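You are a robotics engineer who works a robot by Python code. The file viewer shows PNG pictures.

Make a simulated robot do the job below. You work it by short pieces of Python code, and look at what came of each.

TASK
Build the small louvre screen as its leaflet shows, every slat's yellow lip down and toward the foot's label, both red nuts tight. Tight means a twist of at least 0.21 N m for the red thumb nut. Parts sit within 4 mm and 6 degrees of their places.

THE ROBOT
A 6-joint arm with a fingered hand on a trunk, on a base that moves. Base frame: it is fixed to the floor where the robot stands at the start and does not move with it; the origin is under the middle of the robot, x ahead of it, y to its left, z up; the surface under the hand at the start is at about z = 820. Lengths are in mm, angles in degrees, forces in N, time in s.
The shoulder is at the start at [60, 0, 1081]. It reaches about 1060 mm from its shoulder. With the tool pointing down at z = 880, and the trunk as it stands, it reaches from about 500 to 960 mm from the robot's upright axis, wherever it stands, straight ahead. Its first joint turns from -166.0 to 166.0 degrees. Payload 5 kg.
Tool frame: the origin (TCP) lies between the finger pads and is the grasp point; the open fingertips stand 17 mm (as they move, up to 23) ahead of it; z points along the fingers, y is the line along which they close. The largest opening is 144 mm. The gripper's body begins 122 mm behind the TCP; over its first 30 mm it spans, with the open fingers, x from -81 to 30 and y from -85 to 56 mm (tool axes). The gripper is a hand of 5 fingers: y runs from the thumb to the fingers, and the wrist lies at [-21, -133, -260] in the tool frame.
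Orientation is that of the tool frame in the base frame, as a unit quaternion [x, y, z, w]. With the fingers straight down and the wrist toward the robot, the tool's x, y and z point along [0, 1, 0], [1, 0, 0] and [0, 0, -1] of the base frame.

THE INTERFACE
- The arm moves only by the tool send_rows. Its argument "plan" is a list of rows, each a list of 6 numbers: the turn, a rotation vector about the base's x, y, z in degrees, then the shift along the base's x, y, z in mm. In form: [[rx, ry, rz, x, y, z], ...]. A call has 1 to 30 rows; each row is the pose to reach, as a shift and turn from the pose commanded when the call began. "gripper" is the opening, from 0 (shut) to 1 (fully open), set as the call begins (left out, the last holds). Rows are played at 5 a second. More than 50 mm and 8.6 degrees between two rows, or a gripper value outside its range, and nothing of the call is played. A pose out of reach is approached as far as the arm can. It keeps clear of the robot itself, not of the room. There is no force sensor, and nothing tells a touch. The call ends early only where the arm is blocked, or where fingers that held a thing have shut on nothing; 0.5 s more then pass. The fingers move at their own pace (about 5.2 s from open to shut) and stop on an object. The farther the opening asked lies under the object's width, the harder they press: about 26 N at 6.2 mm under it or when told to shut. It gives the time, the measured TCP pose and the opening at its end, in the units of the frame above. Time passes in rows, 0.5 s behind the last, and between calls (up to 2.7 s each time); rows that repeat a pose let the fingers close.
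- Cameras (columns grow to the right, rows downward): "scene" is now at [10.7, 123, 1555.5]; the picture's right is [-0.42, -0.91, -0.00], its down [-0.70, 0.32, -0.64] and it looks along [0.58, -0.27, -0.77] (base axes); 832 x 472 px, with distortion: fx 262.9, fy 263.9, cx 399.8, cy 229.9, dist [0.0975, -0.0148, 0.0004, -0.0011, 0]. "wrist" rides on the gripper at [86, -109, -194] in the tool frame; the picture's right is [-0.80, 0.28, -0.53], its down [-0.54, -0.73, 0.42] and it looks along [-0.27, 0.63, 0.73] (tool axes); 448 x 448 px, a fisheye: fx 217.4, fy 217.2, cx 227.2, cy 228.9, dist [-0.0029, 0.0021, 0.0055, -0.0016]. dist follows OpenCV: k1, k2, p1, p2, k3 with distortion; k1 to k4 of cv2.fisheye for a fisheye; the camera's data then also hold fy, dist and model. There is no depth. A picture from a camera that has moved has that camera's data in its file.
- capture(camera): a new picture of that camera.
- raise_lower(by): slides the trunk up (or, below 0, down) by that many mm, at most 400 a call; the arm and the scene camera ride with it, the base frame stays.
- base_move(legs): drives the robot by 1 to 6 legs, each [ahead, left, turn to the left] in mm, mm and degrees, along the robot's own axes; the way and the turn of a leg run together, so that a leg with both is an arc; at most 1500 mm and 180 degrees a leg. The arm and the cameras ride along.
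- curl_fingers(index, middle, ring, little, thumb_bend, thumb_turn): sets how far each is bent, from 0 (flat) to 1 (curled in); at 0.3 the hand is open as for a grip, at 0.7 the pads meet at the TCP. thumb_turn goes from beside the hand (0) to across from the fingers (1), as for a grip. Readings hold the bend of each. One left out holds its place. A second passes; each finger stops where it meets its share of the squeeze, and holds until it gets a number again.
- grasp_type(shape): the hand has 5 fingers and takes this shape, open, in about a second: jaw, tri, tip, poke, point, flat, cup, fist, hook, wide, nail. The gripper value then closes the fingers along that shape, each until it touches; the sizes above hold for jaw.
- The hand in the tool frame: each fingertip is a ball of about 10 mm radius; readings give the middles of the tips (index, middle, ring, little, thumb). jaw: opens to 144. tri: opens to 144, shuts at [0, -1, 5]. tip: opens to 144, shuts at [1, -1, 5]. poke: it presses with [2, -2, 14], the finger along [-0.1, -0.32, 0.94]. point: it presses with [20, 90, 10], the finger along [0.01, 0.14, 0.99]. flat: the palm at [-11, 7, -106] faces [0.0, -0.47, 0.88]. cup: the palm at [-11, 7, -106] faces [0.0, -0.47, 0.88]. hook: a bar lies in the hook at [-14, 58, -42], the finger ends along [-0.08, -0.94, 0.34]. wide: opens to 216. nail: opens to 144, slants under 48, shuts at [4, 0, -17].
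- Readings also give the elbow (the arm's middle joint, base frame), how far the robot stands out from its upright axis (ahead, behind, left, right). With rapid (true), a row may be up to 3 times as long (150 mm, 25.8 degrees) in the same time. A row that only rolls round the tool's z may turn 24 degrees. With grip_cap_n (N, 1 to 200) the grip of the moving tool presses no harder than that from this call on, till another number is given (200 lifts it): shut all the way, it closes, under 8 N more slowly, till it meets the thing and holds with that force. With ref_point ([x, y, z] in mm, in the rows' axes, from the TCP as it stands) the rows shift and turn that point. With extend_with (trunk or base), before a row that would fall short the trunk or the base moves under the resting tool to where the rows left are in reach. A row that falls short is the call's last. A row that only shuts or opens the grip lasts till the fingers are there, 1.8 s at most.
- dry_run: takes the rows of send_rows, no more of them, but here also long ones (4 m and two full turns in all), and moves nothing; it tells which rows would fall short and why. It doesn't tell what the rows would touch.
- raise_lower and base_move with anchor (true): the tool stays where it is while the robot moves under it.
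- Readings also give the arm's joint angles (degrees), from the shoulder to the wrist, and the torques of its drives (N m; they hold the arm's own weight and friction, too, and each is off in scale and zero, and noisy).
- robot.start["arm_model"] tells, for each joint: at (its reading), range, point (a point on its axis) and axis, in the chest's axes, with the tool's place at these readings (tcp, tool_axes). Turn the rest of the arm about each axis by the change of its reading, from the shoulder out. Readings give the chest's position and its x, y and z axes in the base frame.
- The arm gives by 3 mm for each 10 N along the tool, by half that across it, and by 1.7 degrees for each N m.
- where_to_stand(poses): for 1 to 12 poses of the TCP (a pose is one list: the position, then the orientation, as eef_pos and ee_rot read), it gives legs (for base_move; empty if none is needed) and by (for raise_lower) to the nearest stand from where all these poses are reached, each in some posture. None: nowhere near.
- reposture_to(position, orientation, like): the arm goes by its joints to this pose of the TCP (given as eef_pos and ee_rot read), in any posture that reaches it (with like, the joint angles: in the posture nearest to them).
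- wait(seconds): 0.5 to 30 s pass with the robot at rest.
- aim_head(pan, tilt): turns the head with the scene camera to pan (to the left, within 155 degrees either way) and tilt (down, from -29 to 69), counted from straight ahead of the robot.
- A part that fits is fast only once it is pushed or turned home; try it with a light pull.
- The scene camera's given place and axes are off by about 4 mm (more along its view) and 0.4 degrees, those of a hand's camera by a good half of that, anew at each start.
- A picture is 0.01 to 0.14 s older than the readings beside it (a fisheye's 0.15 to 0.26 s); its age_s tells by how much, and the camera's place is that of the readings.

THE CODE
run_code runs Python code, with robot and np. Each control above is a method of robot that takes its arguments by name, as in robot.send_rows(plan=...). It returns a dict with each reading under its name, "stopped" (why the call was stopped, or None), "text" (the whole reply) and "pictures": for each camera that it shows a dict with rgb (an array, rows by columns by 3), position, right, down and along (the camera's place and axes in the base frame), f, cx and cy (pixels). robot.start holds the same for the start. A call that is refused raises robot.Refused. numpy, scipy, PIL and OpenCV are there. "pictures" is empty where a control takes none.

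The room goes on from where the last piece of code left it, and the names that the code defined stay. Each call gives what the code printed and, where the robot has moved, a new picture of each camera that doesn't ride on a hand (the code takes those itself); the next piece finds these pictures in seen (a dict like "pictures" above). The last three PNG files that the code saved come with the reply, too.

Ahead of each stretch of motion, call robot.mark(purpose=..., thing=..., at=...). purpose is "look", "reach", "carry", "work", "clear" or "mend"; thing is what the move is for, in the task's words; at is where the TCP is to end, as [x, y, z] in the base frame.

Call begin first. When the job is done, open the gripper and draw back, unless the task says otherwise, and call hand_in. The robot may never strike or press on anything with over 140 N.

Request:
begin()

```text
The code runs in /workdir/runs/start0.
time_s: 0.0
eef_pos: [398.5, -322.0, 1105.0]
ee_rot: [0.707, 0.707, 0.001, 0.001]
width: 143.7
shape: jaw
bend: [0.3, 0.3, 0.3, 0.3, 0.3, 0.97]
fingertips: [[9.3, 81.1, 4.9], [-15.9, 81.5, 6.0], [-39.2, 82.9, -0.3], [-61.6, 80.0, -25.0], [0.5, -83.0, 3.1]]
joint angles: [59.2, -7.5, 0.0, 112.9, 17.6, 69.8, -93.4]
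joint torques: [-0.43, -16.62, 0.04, -16.35, 2.12, 0.23, -0.06]
elbow: [54.7, 7.0, 1436.3]
trunk travel left (down, up): [-490.0, 100.0]
robot x, y, heading: [-0.0, 2.0, -0.1]
stands out: [505.0, 319.0, 319.0, 410.0]
chest position: [0.1, -0.6, 1080.9]
chest axes: [[1.0, 0.0, -0.0002], [0.0, 1.0, 0.0003], [0.0002, -0.0003, 1.0]]
head pan, tilt: [-24.7, 50.3]
at 0 s; pictures: scene
```

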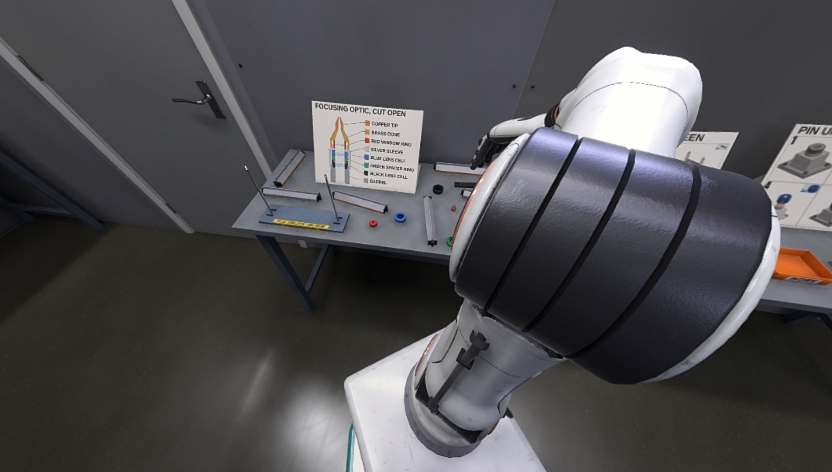

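```python
import json
s=robot.start
for k,v in s.items():
    if k not in('pictures','text'): print(k,v)
from PIL import Image
import cv2
for c in ['scene','wrist']:
    r=robot.capture(camera=c)
    p=r['pictures'][c]
    print({k:v for k,v in p.items() if k!='rgb'})
    im=Image.fromarray(p['rgb']); im.resize((im.width*2,im.height*2),Image.LANCZOS).save(c+'.png')
```

```text
stopped None
time_s 0.0
eef_pos [398.5, -322.0, 1105.0]
ee_rot [0.707, 0.707, 0.001, 0.001]
width 143.7
shape jaw
bend [0.3, 0.3, 0.3, 0.3, 0.3, 0.97]
fingertips [[9.3, 81.1, 4.9], [-15.9, 81.5, 6.0], [-39.2, 82.9, -0.3], [-61.6, 80.0, -25.0], [0.5, -83.0, 3.1]]
joint angles [59.2, -7.5, 0.0, 112.9, 17.6, 69.8, -93.4]
joint torques [-0.43, -16.62, 0.04, -16.35, 2.12, 0.23, -0.06]
elbow [54.7, 7.0, 1436.3]
trunk travel left (down, up) [-490.0, 100.0]
robot x, y, heading [-0.0, 2.0, -0.1]
stands out [505.0, 319.0, 319.0, 410.0]
chest position [0.1, -0.6, 1080.9]
chest axes [[1.0, 0.0, -0.0002], [0.0, 1.0, 0.0003], [0.0002, -0.0003, 1.0]]
head pan, tilt [-24.7, 50.3]
arm_model {'at': [59.2, -7.52, 0.0, 112.87, 17.64, 69.84, -93.39], 'range': [[-164.0, 164.0], [-84.0, 118.0], [0.0, 0.0], [2.0, 147.0], [-164.0, 164.0], [-164.0, 164.0], [-172.0, 172.0]], 'point': [[59.8, 0.3, -171.4], [59.8, 0.4, 0.3], [52.7, 12.3, 105.5], [55.9, 6.9, 356.1], [126.0, -110.7, 359.1], [263.8, -341.8, 285.4], [305.9, -341.8, 229.5]], 'axis': [[0.0002, -0.0003, -1.0], [0.8589, 0.5121, 0.0], [0.0, 0.0, 0.0], [0.8589, 0.5121, 0.0], [0.4939, -0.8284, -0.2643], [0.9913, -0.0513, 0.1209], [0.6019, -0.0004, -0.7986]], 'slides': [False, False, False, False, False, False, False], 'tcp': [397.1, -320.6, 25.2], 'tool_axes': [[0.0001, 1.0, -0.0004], [1.0, -0.0001, 0.0001], [0.0001, -0.0004, -1.0]]}
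{'position': array([  10.7,  123. , 1555.5]), 'right': array([-4.174e-01, -9.087e-01, -2.000e-04]), 'down': array([-0.6997,  0.3216, -0.6379]), 'along': array([ 0.5798, -0.2661, -0.7701]), 'f': 262.9, 'cx': 399.8, 'cy': 229.9, 'fy': 263.9, 'dist': array([ 0.0975, -0.0148,  0.0004, -0.0011,  0.    ]), 'model': 'radial', 'age_s': 0.025}
{'position': array([ 287.9, -236. , 1299.3]), 'right': array([ 0.2835, -0.7965,  0.5342]), 'down': array([-0.7257, -0.5423, -0.4235]), 'along': array([ 0.627 , -0.2677, -0.7317]), 'f': 217.4, 'cx': 227.2, 'cy': 228.9, 'fy': 217.2, 'dist': array([-0.0029,  0.0021,  0.0055, -0.0016]), 'model': 'fisheye', 'age_s': 0.209}
at 0 s; pictures: scene.png, wrist.png
```

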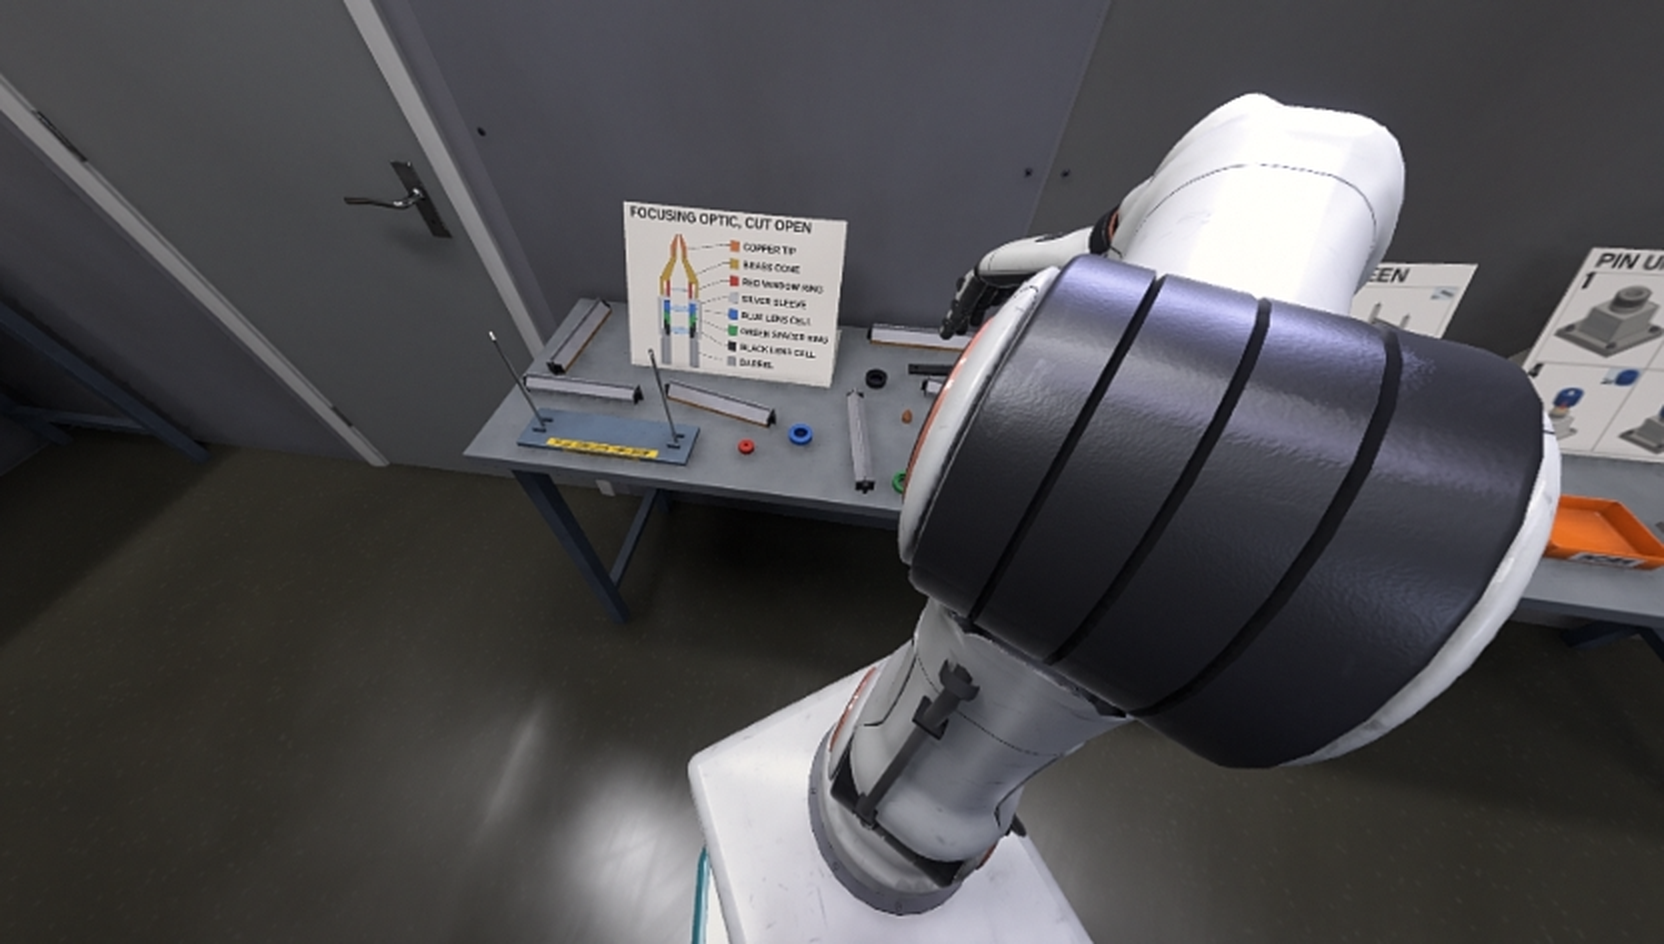

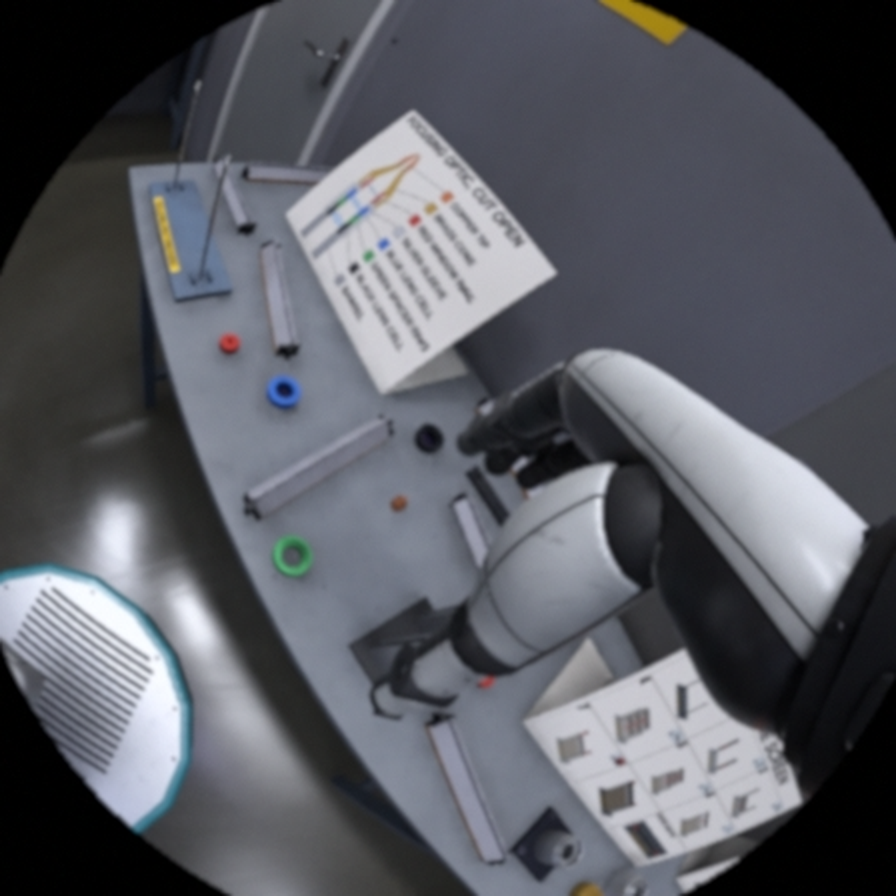

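```python
from scipy.spatial.transform import Rotation as Rot
def camR(p): 
    return np.array([p['right'],p['down'],p['along']]).T
def K(p): return np.array([[p['f'],0,p['cx']],[0,p.get('fy',p['f']),p['cy']],[0,0,1.]])
def rays(p,uv):
    uv=np.array(uv,float).reshape(-1,1,2)
    if p['model']=='fisheye':
        x=(uv[:,0,0]-p['cx'])/p['f']; y=(uv[:,0,1]-p['cy'])/p['fy']
        td=np.hypot(x,y); th=td.copy(); k=p['dist']
        for i in range(20):
            th=td/(1+k[0]*th**2+k[1]*th**4+k[2]*th**6+k[3]*th**8)
        s=np.sin(th)/np.maximum(td,1e-9)
        d=np.stack([x*s,y*s,np.cos(th)],1)
    else:
        n=cv2.undistortPointsIter(uv,K(p),np.array(p['dist']),None,None,(cv2.TERM_CRITERIA_COUNT|cv2.TERM_CRITERIA_EPS,100,1e-9))[:,0]
        d=np.c_[n,np.ones(len(n))]; d/=np.linalg.norm(d,axis=1)[:,None]
    return d@camR(p).T
def onz(p,uv,z=820):
    d=rays(p,uv); o=np.array(p['position'])
    t=(z-o[2])/d[:,2]
    return o+d*t[:,None]
def proj(p,X):
    X=np.array(X,float).reshape(-1,3)
    c=(X-np.array(p['position']))@camR(p)
    k=p['dist']
    if p['model']=='fisheye':
        r=np.hypot(c[:,0],c[:,1]); th=np.arctan2(r,c[:,2])
        td=th*(1+k[0]*th**2+k[1]*th**4+k[2]*th**6+k[3]*th**8)
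        s=td/np.maximum(r,1e-9)
        return np.stack([p['cx']+p['f']*c[:,0]*s,p['cy']+p['fy']*c[:,1]*s],1)
    x=c[:,0]/c[:,2]; y=c[:,1]/c[:,2]; r2=x*x+y*y
    g=1+k[0]*r2+k[1]*r2**2+k[4]*r2**3
    xd=x*g+2*k[2]*x*y+k[3]*(r2+2*x*x); yd=y*g+k[2]*(r2+2*y*y)+2*k[3]*x*y
    return np.stack([p['cx']+p['f']*xd,p['cy']+p['fy']*yd],1)
def crop(p,box,s=6,name='crop.png'):
    im=Image.fromarray(p['rgb']).crop(box); im=im.resize((im.width*s,im.height*s),Image.BICUBIC); im.save(name); return im
def planeview(p,o,ex,ey,w,h,res,name=None):
    u,v=np.meshgrid(np.arange(int(w*res))/res,np.arange(int(h*res))/res)
    X=np.array(o,float)+u[...,None]*np.array(ex,float)+v[...,None]*np.array(ey,float)
    q=proj(p,X.reshape(-1,3)).reshape(*u.shape,2).astype(np.float32)
    im=cv2.remap(p['rgb'],q[...,0],q[...,1],cv2.INTER_CUBIC)
    if name: Image.fromarray(im).save(name)
    return im
def cap(c): return robot.capture(camera=c)['pictures'][c]
def capavg(c,n=8):
    ps=[cap(c) for i in range(n)]
    p=dict(ps[-1]); p['rgbf']=np.mean([q['rgb'].astype(np.float32) for q in ps],0); p['rgb']=np.clip(p['rgbf']+.5,0,255).astype(np.uint8); return p
S0=capavg('scene'); W0=capavg('wrist')
print(robot.capture(camera='scene')['text'])
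for n,uv in dict(rodL=(271,213),rodR=(337.5,220.5),nut=(373,223),blue=(400,217),benchFL=(232,227),benchBL=(291,149),benchF=(449,255),leafL=(316,182),leafR=(416,193)).items():
    print(n,onz(S0,uv).round())
for n,uv in dict(nut=(115,171.5),blue=(142,196),nut2=(243,341),leafA=(262,360),leafB=(321,433),green=(146,278)).items():
    print(n,onz(W0,uv).round())
crop(S0,(220,130,500,270),6,'a.png')
crop(W0,(250,310,410,448),7,'b.png')
```

```text
taken
rodL [[840. 273. 820.]]
rodR [[702.  61. 820.]]
nut [[636. -55. 820.]]
blue [[ 622. -158.  820.]]
benchFL [[824. 402. 820.]]
benchBL [[1227.  129.  820.]]
benchF [[ 397. -236.  820.]]
leafL [[949.  80. 820.]]
leafR [[ 715. -273.  820.]]
nut [[643. -48. 820.]]
blue [[ 626. -154.  820.]]
nut2 [[ 410. -566.  820.]]
leafA [[ 378. -645.  820.]]
leafB [[  157. -1022.   820.]]
green [[ 443. -273.  820.]]
at 0 s; pictures: a.png, b.png
```

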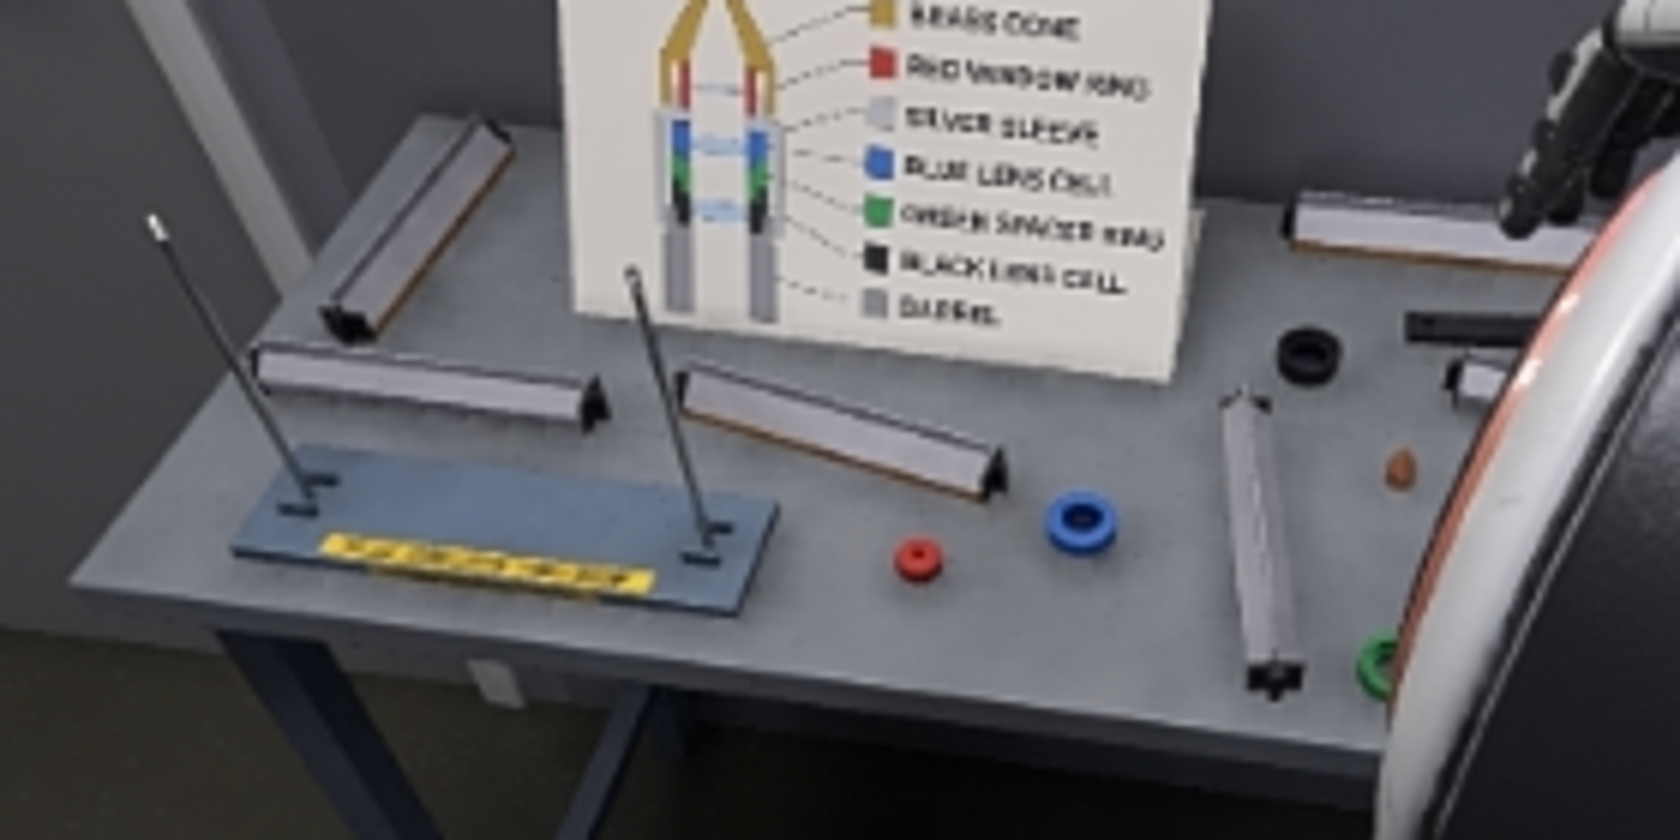

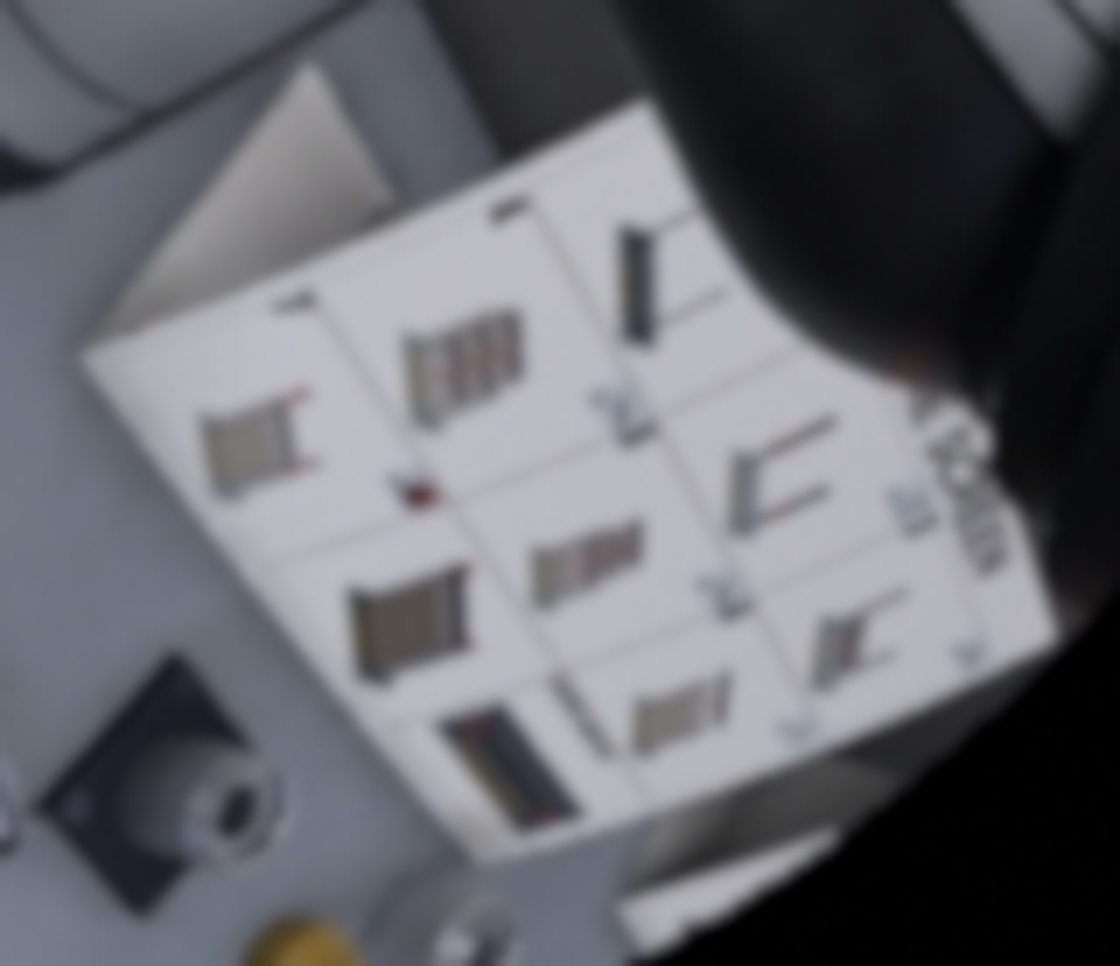

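```python
a=np.radians(-33.8); N=np.array([np.cos(a),np.sin(a),0]); L=np.array([-np.sin(a),np.cos(a),0]); Z=np.array([0,0,1.])
def B(n,l,z): return n*N+l*L+z*Z
def toB(X): X=np.array(X,float); return np.stack([X@N,X@L,X@Z],-1)
def top(p,n0,n1,l0,l1,z=820,res=1,name='top.png',grid=100):
    im=planeview(p,B(n1,l1,z),-L,-N,l1-l0,n1-n0,res).copy()
    if grid:
        for n in np.arange(np.ceil(n0/grid)*grid,n1,grid):
            y=int((n1-n)*res); cv2.line(im,(0,y),(8,y),(255,255,0),1); cv2.putText(im,str(int(n)),(10,y+4),0,.4,(255,255,0),1)
            for l in np.arange(np.ceil(l0/grid)*grid,l1,grid):
                cv2.circle(im,(int((l1-l)*res),y),1,(0,255,0),-1)
        for l in np.arange(np.ceil(l0/grid)*grid,l1,grid):
            x=int((l1-l)*res); cv2.line(im,(x,0),(x,8),(255,255,0),1); cv2.putText(im,str(int(l)),(x-12,20),0,.4,(255,255,0),1)
    if name: Image.fromarray(im).save(name)
    return im
a1=top(S0,400,1000,-1000,900,name=None);a2=top(W0,400,1000,-1000,900,name=None)
Image.fromarray(np.vstack([a1,a2])).save('a.png')
```

```text
at 0 s; pictures: a.png
```

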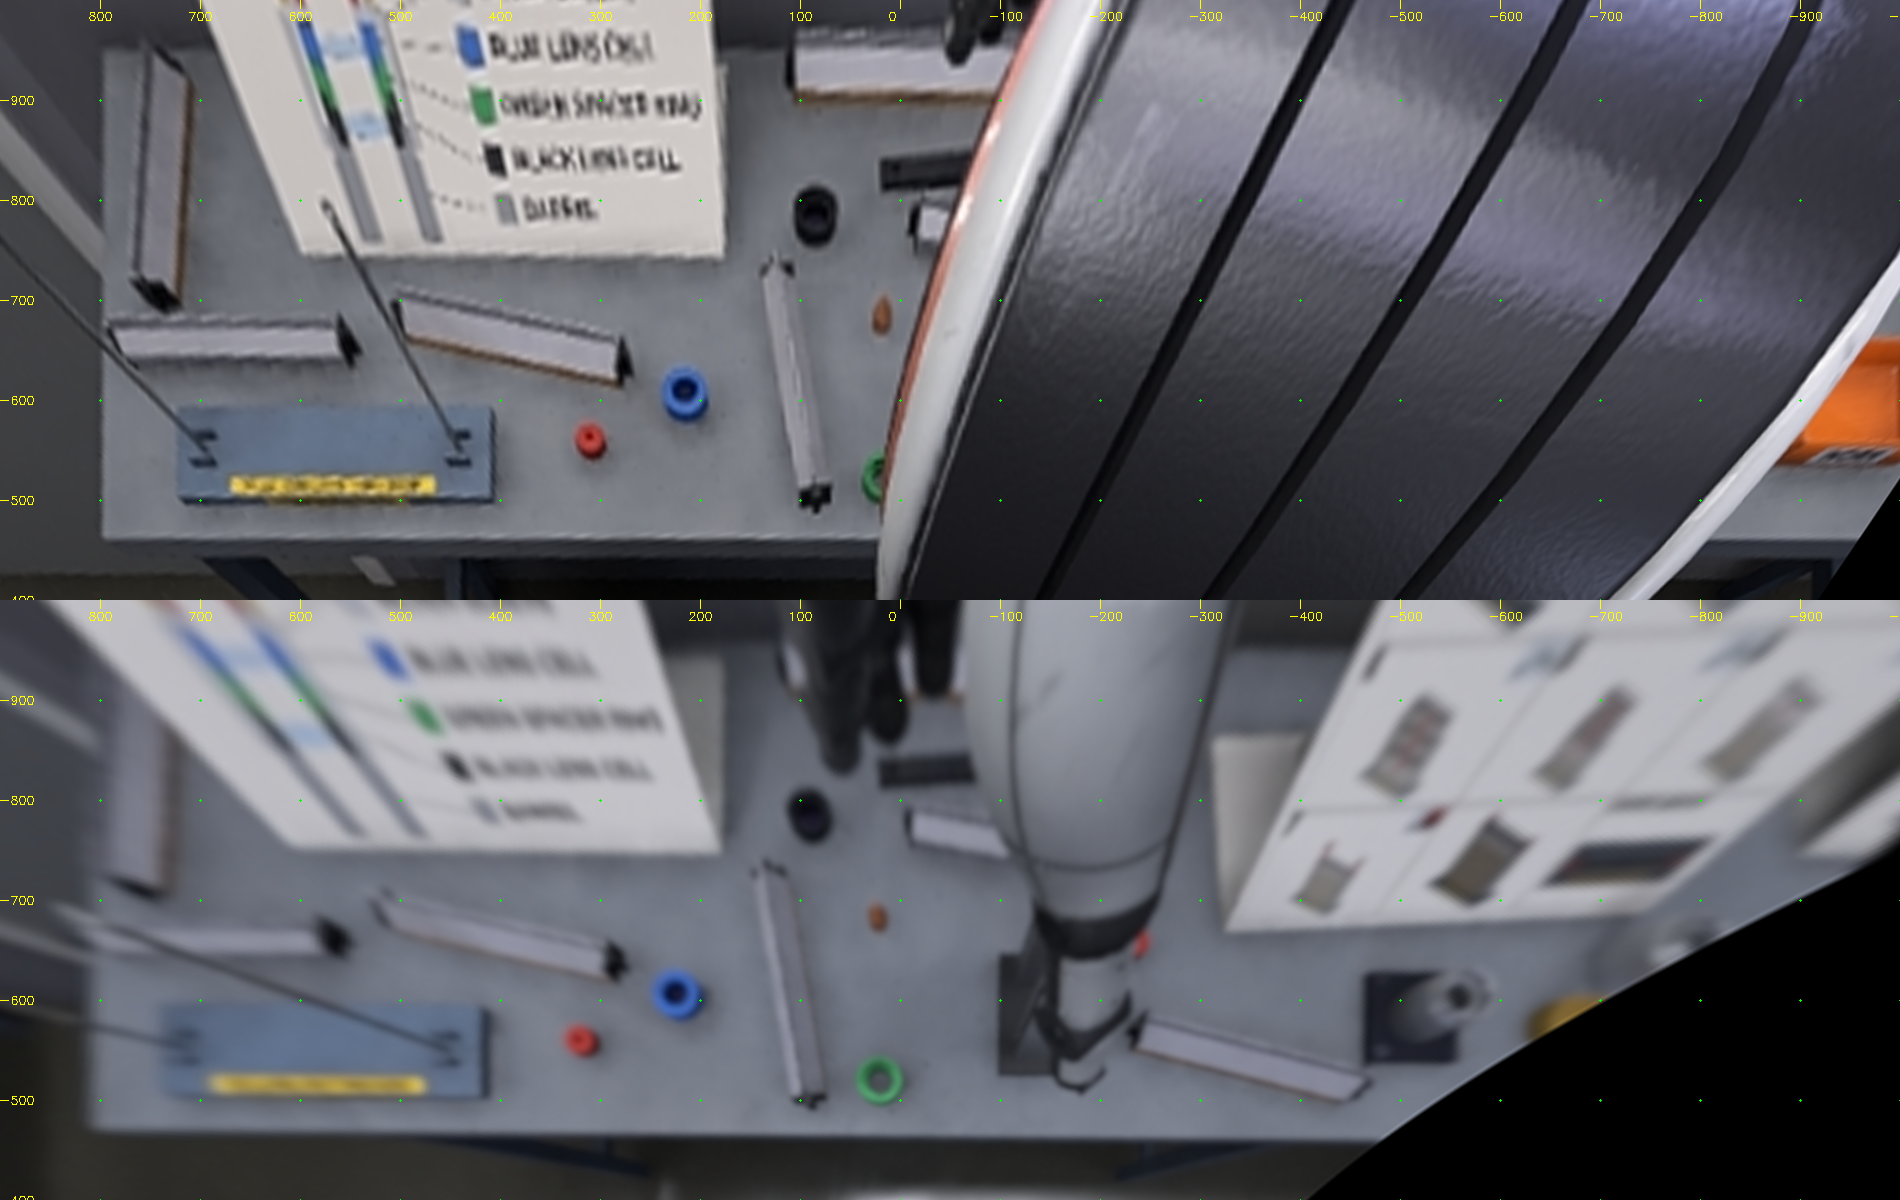

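```python
def tri(obs):
    A=np.zeros((3,3)); b=np.zeros(3)
    for p,uv in obs:
        d=rays(p,uv)[0]; M=np.eye(3)-np.outer(d,d); A+=M; b+=M@np.array(p['position'])
    X=np.linalg.solve(A,b)
    return X,[np.round(proj(p,X)[0]-uv,2) for p,uv in obs]
X,e=tri([(S0,(738.5,131.5)),(W0,(401,400.3))]); print(toB(X),e)
X,e=tri([(S0,(423,110.3)),(W0,(278,135.5))]); print(toB(X),e)
X,e=tri([(S0,(312,100.3)),(W0,(206,55))]); print(toB(X),e)
X,e=tri([(S0,(325,174.7)),(W0,(113.5,78))]); print('rodtop',toB(X),e)
X,e=tri([(S0,(245,166)),(W0,(99,41))]); print('rodtop',toB(X),e)
R0=np.array([[0,1,0],[1,0,0],[0,0,-1.]]).T
def Rz(d): return Rot.from_euler('z',d,degrees=True).as_matrix()
def Ry(d): return Rot.from_euler('y',d,degrees=True).as_matrix()
def Rx(d): return Rot.from_euler('x',d,degrees=True).as_matrix()
def ori(yawB,pitch=0,roll=0): return Rz(yawB-33.8)@Ry(-pitch)@Rx(roll)@R0
Rs=Rot.from_quat(s['ee_rot']).as_matrix()
Cp=Rs.T@(W0['position']-np.array(s['eef_pos'])); CR=Rs.T@camR(W0); print(Cp,CR)
def wcam(P,R):
    p=dict(W0); M=R@CR; p.update(position=P+R@Cp,right=M[:,0],down=M[:,1],along=M[:,2]); return p
am=s['arm_model']
def fk(q):
    T=np.eye(4); pts=[]
    for i in range(7):
        ax=np.array(am['axis'][i]); pt=np.array(am['point'][i])
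        pts.append(T[:3,:3]@pt+T[:3,3])
        if np.linalg.norm(ax)<.5: continue
        R=Rot.from_rotvec(ax/np.linalg.norm(ax)*np.radians(q[i]-am['at'][i])).as_matrix()
        M=np.eye(4); M[:3,:3]=R; M[:3,3]=pt-R@pt; T=T@M
    return T[:3,:3]@np.array(am['tcp'])+T[:3,3], T[:3,:3]@np.array(am['tool_axes']).T, np.array(pts)
print(toB(s['eef_pos']))
```

```text
[ 844.6938683  -743.79085628 1083.94228819] [array([-0.09,  0.82]), array([ 0.54, -0.49])]
[ 893.04909676  175.91798265 1085.98320791] [array([ 0.07, -0.64]), array([-0.6 ,  0.42])]
[ 894.07384008  593.0199053  1085.88997775] [array([-0.04, -0.77]), array([-0.56,  0.43])]
rodtop [ 542.66337512  435.94897603 1038.7294857 ] [array([-0.08, -0.22]), array([-0.16,  0.26])]
rodtop [ 543.85540171  687.70498181 1038.66154384] [array([-0.36, -1.34]), array([-0.89,  0.97])]
[  86.         -110.04991217 -194.61209323] [[-0.7965     -0.5423     -0.2677    ]
 [ 0.28501004 -0.72689511  0.62492762]
 [-0.53339588  0.42144541  0.73347076]]
[ 510.2744992   -45.89319633 1105.        ]
at 0 s; pictures: none, as the robot has not moved
```

```python
from scipy.optimize import least_squares
mask=np.zeros((448,448),np.uint8)
cv2.circle(mask,(227,229),238,1,-1)
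hand=np.array([(455,440),(480,400),(560,360),(600,345),(680,390),(800,460),(896,520),(896,896),(800,790),(720,715),(650,590),(520,670),(460,700),(375,725),(368,690),(400,640),(470,595),(520,500),(490,475)])//2
cv2.fillPoly(mask,[hand.astype(np.int32)],0)
dt=cv2.distanceTransform(np.pad(mask,1),cv2.DIST_L2,3)[1:-1,1:-1]
LC=np.array([B(670,-325,820),B(688,-745,820),B(845,-744,1085),B(825,-320,1085)])
ln=np.cross(LC[1]-LC[0],LC[3]-LC[0]); ln/=np.linalg.norm(ln); print(toB(ln))
HP=np.array([[9,92,15],[-39,93,10],[-70,90,-20],[0,-93,15],[30,60,-100],[-82,60,-100],[-82,-60,-160],[86,-110,-194],[-21,-133,-260]])
def ik(P,R,q0,chestP,chestR):
    Pc=chestR.T@(P-chestP); Rc=chestR.T@R
    idx=[0,1,3,4,5,6]
    def f(x):
        q=np.zeros(7); q[idx]=x
        p,r,_=fk(q); return np.r_[(p-Pc),200*Rot.from_matrix(r.T@Rc).as_rotvec()]
    r=least_squares(f,np.array(q0)[idx]); q=np.zeros(7); q[idx]=r.x
    return q,np.linalg.norm(r.fun)
rng=np.random.default_rng(0); best=[]
g=np.array([(u,v) for u in (0,.25,.5,.75,1) for v in (0,.3,.6,.9)])
G=LC[0]+g[:,:1]*(LC[1]-LC[0])+g[:,1:]*(LC[3]-LC[0])
for i in range(60000):
    yaw,pi,ro=rng.uniform(-85,-20),rng.uniform(-10,40),rng.uniform(-30,30)
    R=ori(yaw,pi,ro); C=B(rng.uniform(400,650),rng.uniform(-650,-400),rng.uniform(1000,1250)); P=C-R@Cp
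    H=P+HP@R.T
    if H[:,2].min()<985 or ((H-LC[0])@ln).min()<70: continue
    q=proj(wcam(P,R),G)
    if q.min()<0 or q.max()>447: continue
    if dt[q[:,1].astype(int),q[:,0].astype(int)].min()<4: continue
    ar=cv2.contourArea(cv2.convexHull(q.astype(np.float32)))
    best.append((ar,yaw,pi,ro,*toB(P),*toB(C)))
best.sort(reverse=True)
np.set_printoptions(suppress=True,precision=2,linewidth=150)
print(np.array(best[:10]))
```

```text
[-0.86229394 -0.03695545  0.50505788]
[[30558.37   -21.84    14.73   -16.22   548.11  -585.51  1053.95   461.83  -403.4   1183.46]
 [30532.07   -39.12    11.98     5.61   591.33  -575.89  1059.85   517.26  -429.87  1234.7 ]
 [30484.89   -48.86     9.47    29.65   586.18  -598.84  1030.48   475.63  -505.02  1221.16]
 [30385.96   -31.76    10.44    21.52   593.32  -656.07  1031.01   473.1   -571.49  1220.15]
 [29811.22   -46.29     5.76    12.57   540.11  -549.62  1017.24   480.05  -426.59  1213.81]
 [29722.54   -22.62    10.12   -12.98   521.3   -576.52  1022.65   442.7   -405.64  1170.98]
 [29636.2    -43.8     25.7     13.77   582.4   -560.84  1058.09   471.03  -402.46  1199.13]
 [29221.02   -30.53    15.87    21.31   589.24  -676.87  1040.91   452.78  -585.45  1215.27]
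 [28932.1    -39.89    27.17    11.38   558.74  -579.79  1052.95   440.26  -420.94  1187.52]
 [28427.45   -22.85     7.56    21.93   575.3   -676.48  1013.56   451.75  -616.72  1209.89]]
at 0 s; pictures: none, as the robot has not moved
```

```python
from scipy.spatial.transform import Slerp
class St: pass
st=St(); st.P=np.array(s['eef_pos'],float); st.R=Rs.copy(); st.r=s
def sync(r):
    st.P=np.array(r['eef_pos'],float); st.R=Rot.from_quat(r['ee_rot']).as_matrix(); st.r=r
def row(P,R): return [float(v) for v in np.r_[Rot.from_matrix(R@st.R.T).as_rotvec(degrees=True),P-st.P]]
def line(P0,Ra,P1,Rb,step=40,rstep=7,ease=False):
    ang=np.degrees(Rot.from_matrix(Rb@Ra.T).magnitude())
    n=max(1,int(np.ceil(max(np.linalg.norm(P1-P0)/step,ang/rstep))))
    sl=Slerp([0,1],Rot.from_matrix([Ra,Rb]))
    return [(P0+(P1-P0)*t,sl(t).as_matrix()) for t in np.arange(1,n+1)/n]
def eul(R):
    M=Rz(33.8)@R@R0.T; y,p,r=Rot.from_matrix(M).as_euler('ZYX',degrees=True); return np.array([y,-p,r])
def show(r):
    R=Rot.from_quat(r['ee_rot']).as_matrix()
    print('t',r['time_s'],'stop',r['stopped'],'| B',toB(r['eef_pos']).round(1),'ypr',eul(R).round(1),'| err',toB(np.array(r['eef_pos'])-st.P).round(1),toB(Rot.from_matrix(R@st.R.T).as_rotvec(degrees=True)).round(1),'w',r['width'])
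    print('   q',r['joint angles'],'tau',r['joint torques'])
def send(poses,**kw):
    r=robot.send_rows(plan=[row(*p) for p in poses],**kw)
    st.P,st.R=poses[-1][0].copy(),poses[-1][1].copy(); st.r=r
    show(r)
    if r['stopped']: print(r['text'])
    return r
def dry(poses):
    r=robot.dry_run(plan=[row(*p) for p in poses]); return r['text']
a_,b_=cap('wrist'),cap('wrist'); print('frame diff',np.abs(a_['rgb'].astype(int)-b_['rgb']).mean())
P1=B(592,-572,1050); R1=ori(-42,13,9)
path=line(st.P,st.R,P1,R1)
print(dry(path))
```

```text
frame diff 10.239277742346939
every row is in reach
fingertips at the last pose, as now bent (base frame): [[202.0, -879.0, 1065.0], [178.0, -887.0, 1060.0], [155.0, -893.0, 1063.0], [129.0, -892.0, 1084.0], [153.0, -726.0, 1029.0]]
at 0 s; pictures: scene
```

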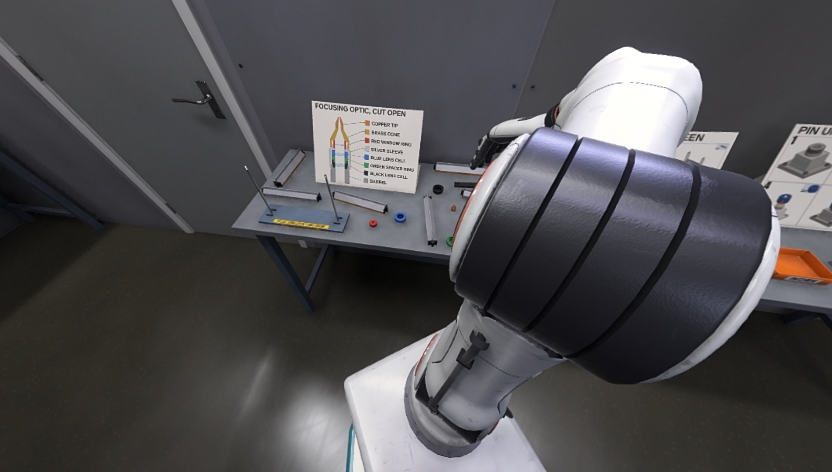

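```python
def mark(pu,th,P): robot.mark(purpose=pu,thing=th,at=[float(round(v,1)) for v in P])
mark('look','leaflet',P1)
r=send(path)
W1=capavg('wrist',60); S1=capavg('scene',16)
ex=(LC[1]-LC[0]); ex/=np.linalg.norm(ex); ey=np.cross(ex,ln)
planeview(W1,LC[3]-20*ex-20*ey,ex,ey,470,350,3.5,'a.png')
crop(W1,(0,0,448,448),2,'b.png')
top(S1,400,1000,-1000,900,name='c.png');
```

```text
t 3.9 stop None | B [ 589.1 -572.9 1048.7] ypr [-42.   12.7   9. ] | err [-2.9 -0.9 -1.3] [ 0.2  0.2 -0. ] w 143.7
   q [89.4, 34.7, 0.0, 72.1, 27.7, 34.9, -45.3] tau [-0.71, -36.56, 0.6, -17.88, 1.28, -1.52, -0.09]
at 4 s; pictures: scene, a.png, b.png, c.png
```

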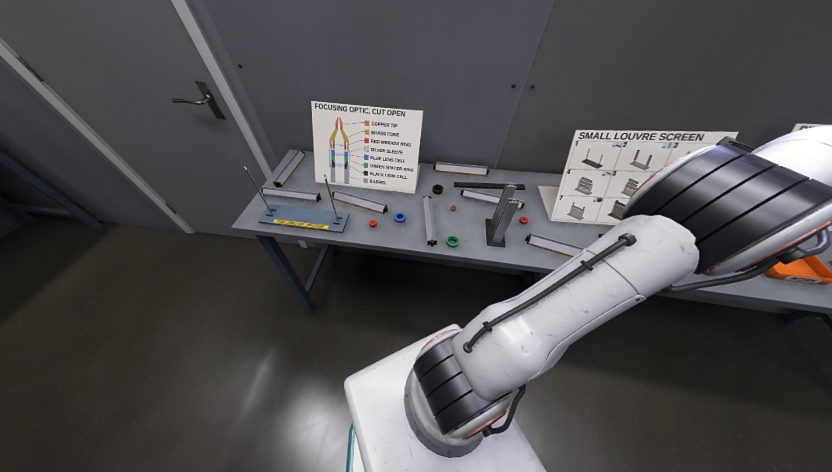

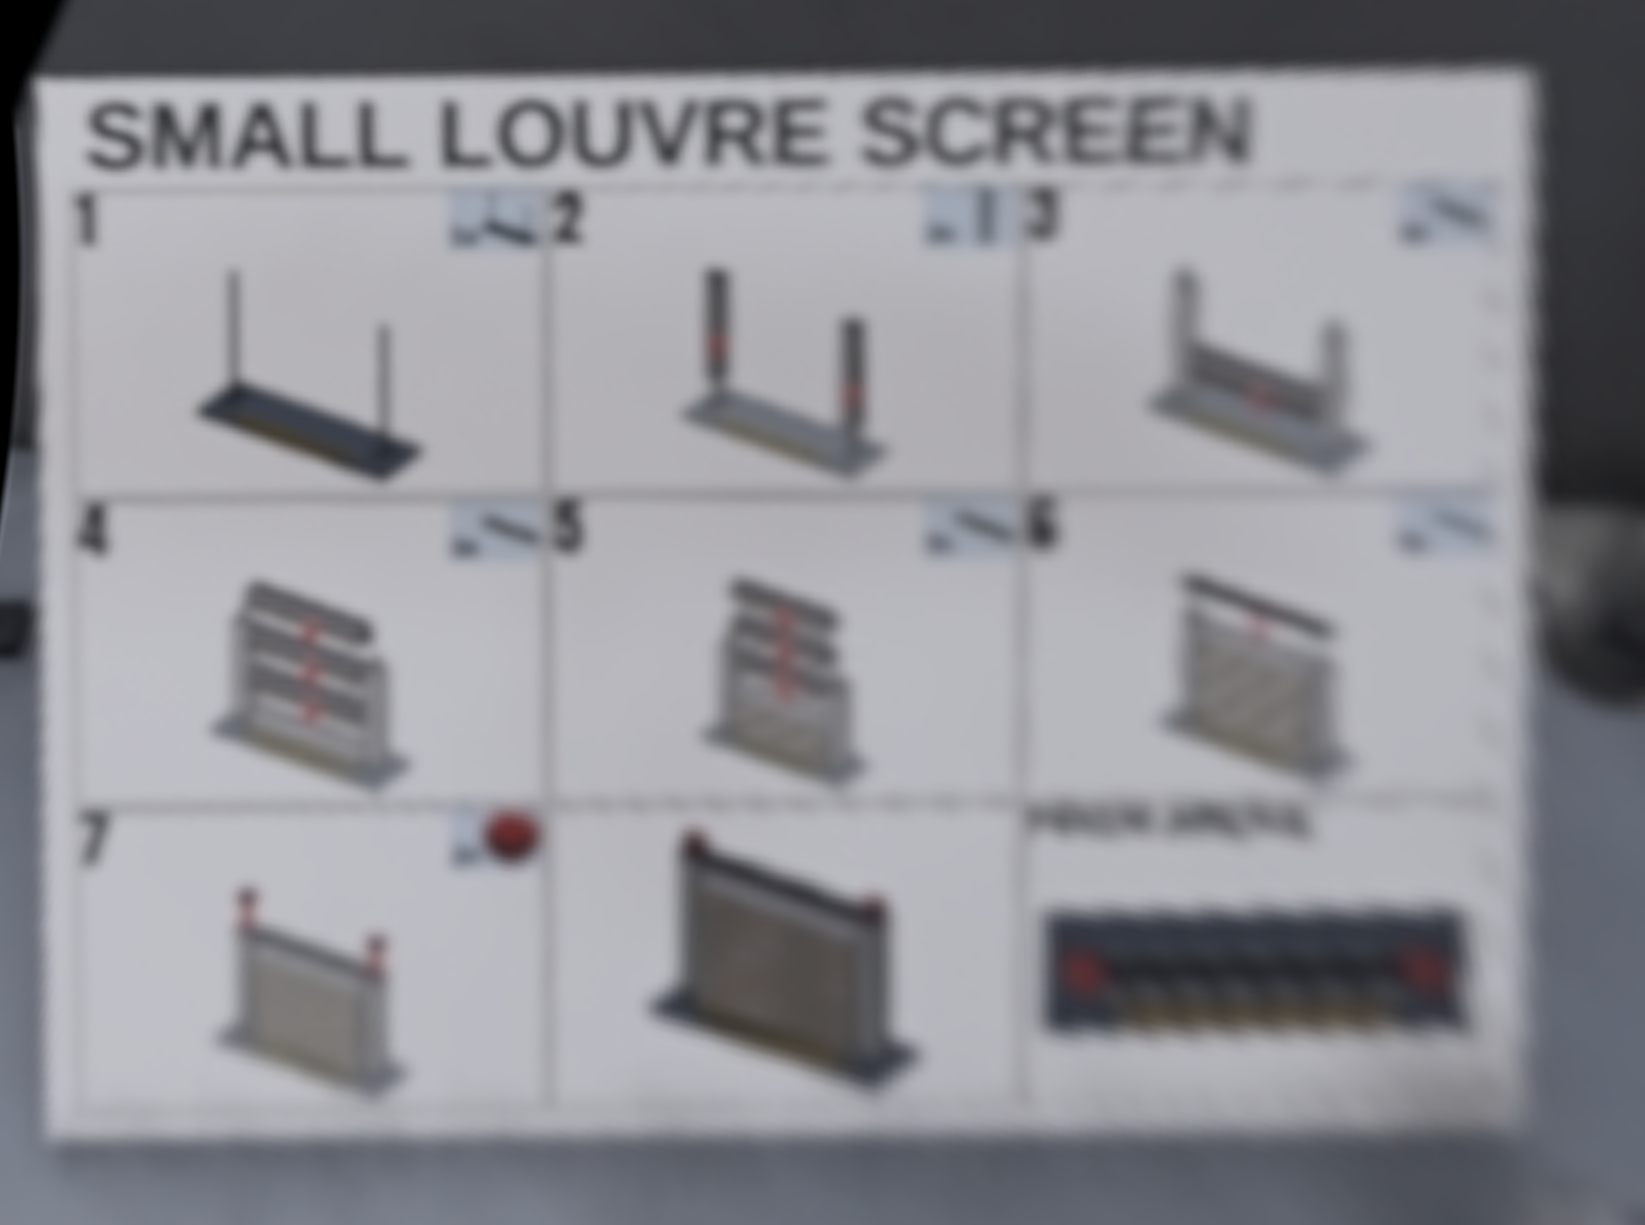

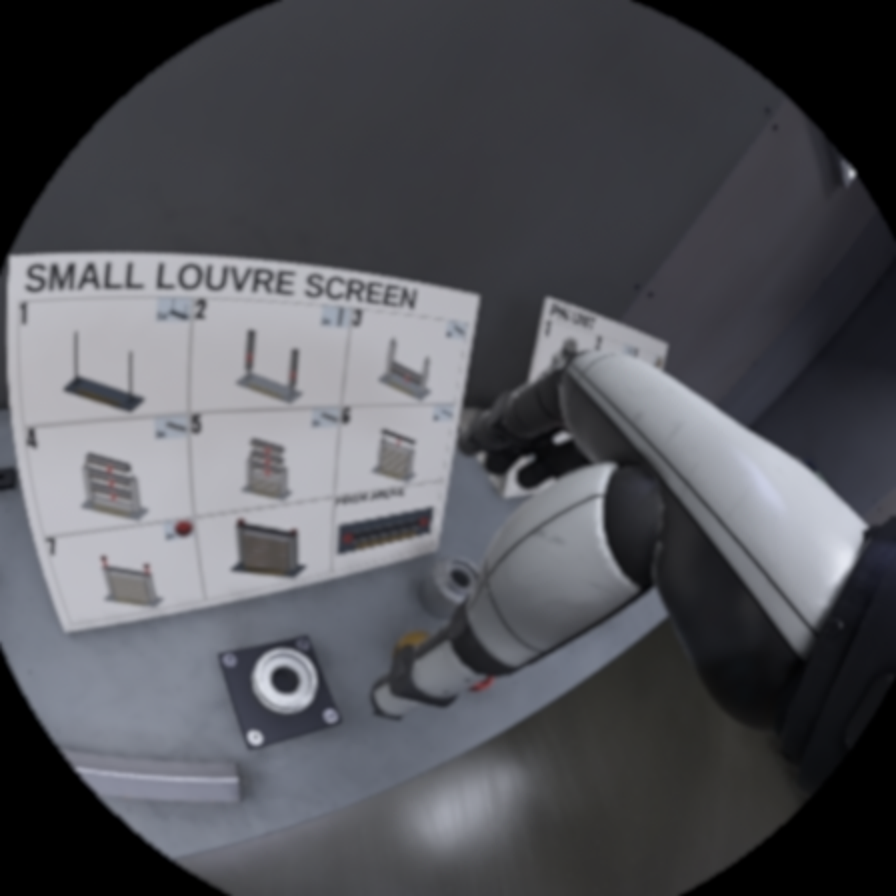

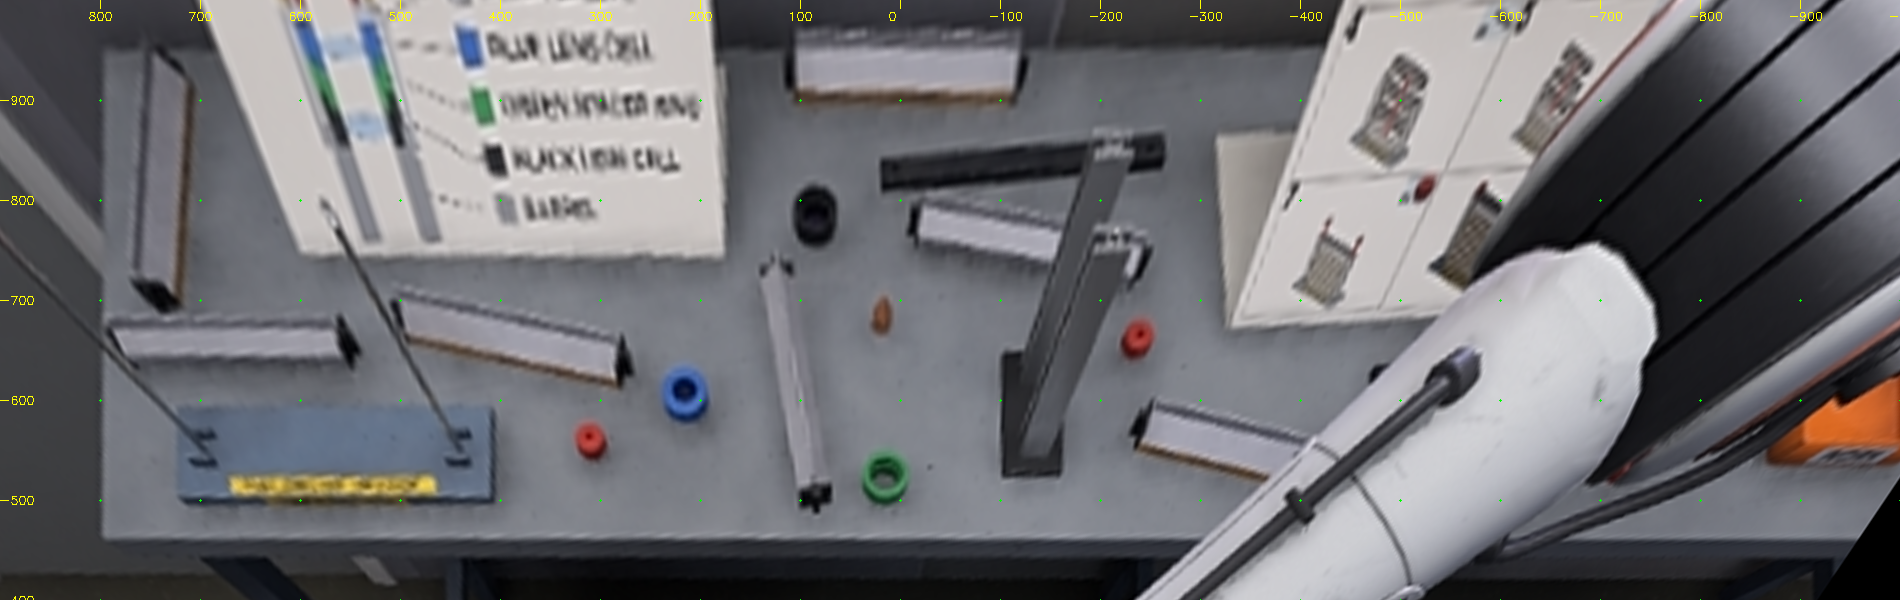

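```python
from scipy.ndimage import gaussian_filter
def sharpen(p,sig=1.1,it=40):
    y=p['rgbf'].astype(np.float32)+1; x=y.copy()
    for i in range(it):
        x*=cv2.GaussianBlur(y/np.maximum(cv2.GaussianBlur(x,(0,0),sig),1e-3),(0,0),sig)
    q=dict(p); q['rgb']=np.clip(x-1,0,255).astype(np.uint8); return q
W1s=sharpen(W1)
planeview(W1s,LC[3]-20*ex-20*ey,ex,ey,470,350,3.5,'a.png')
crop(S1,(415,155,580,260),10,'b.png')
crop(W1s,(0,330,180,448),7,'c.png')
```

```text
at 4 s; pictures: a.png, b.png, c.png
```

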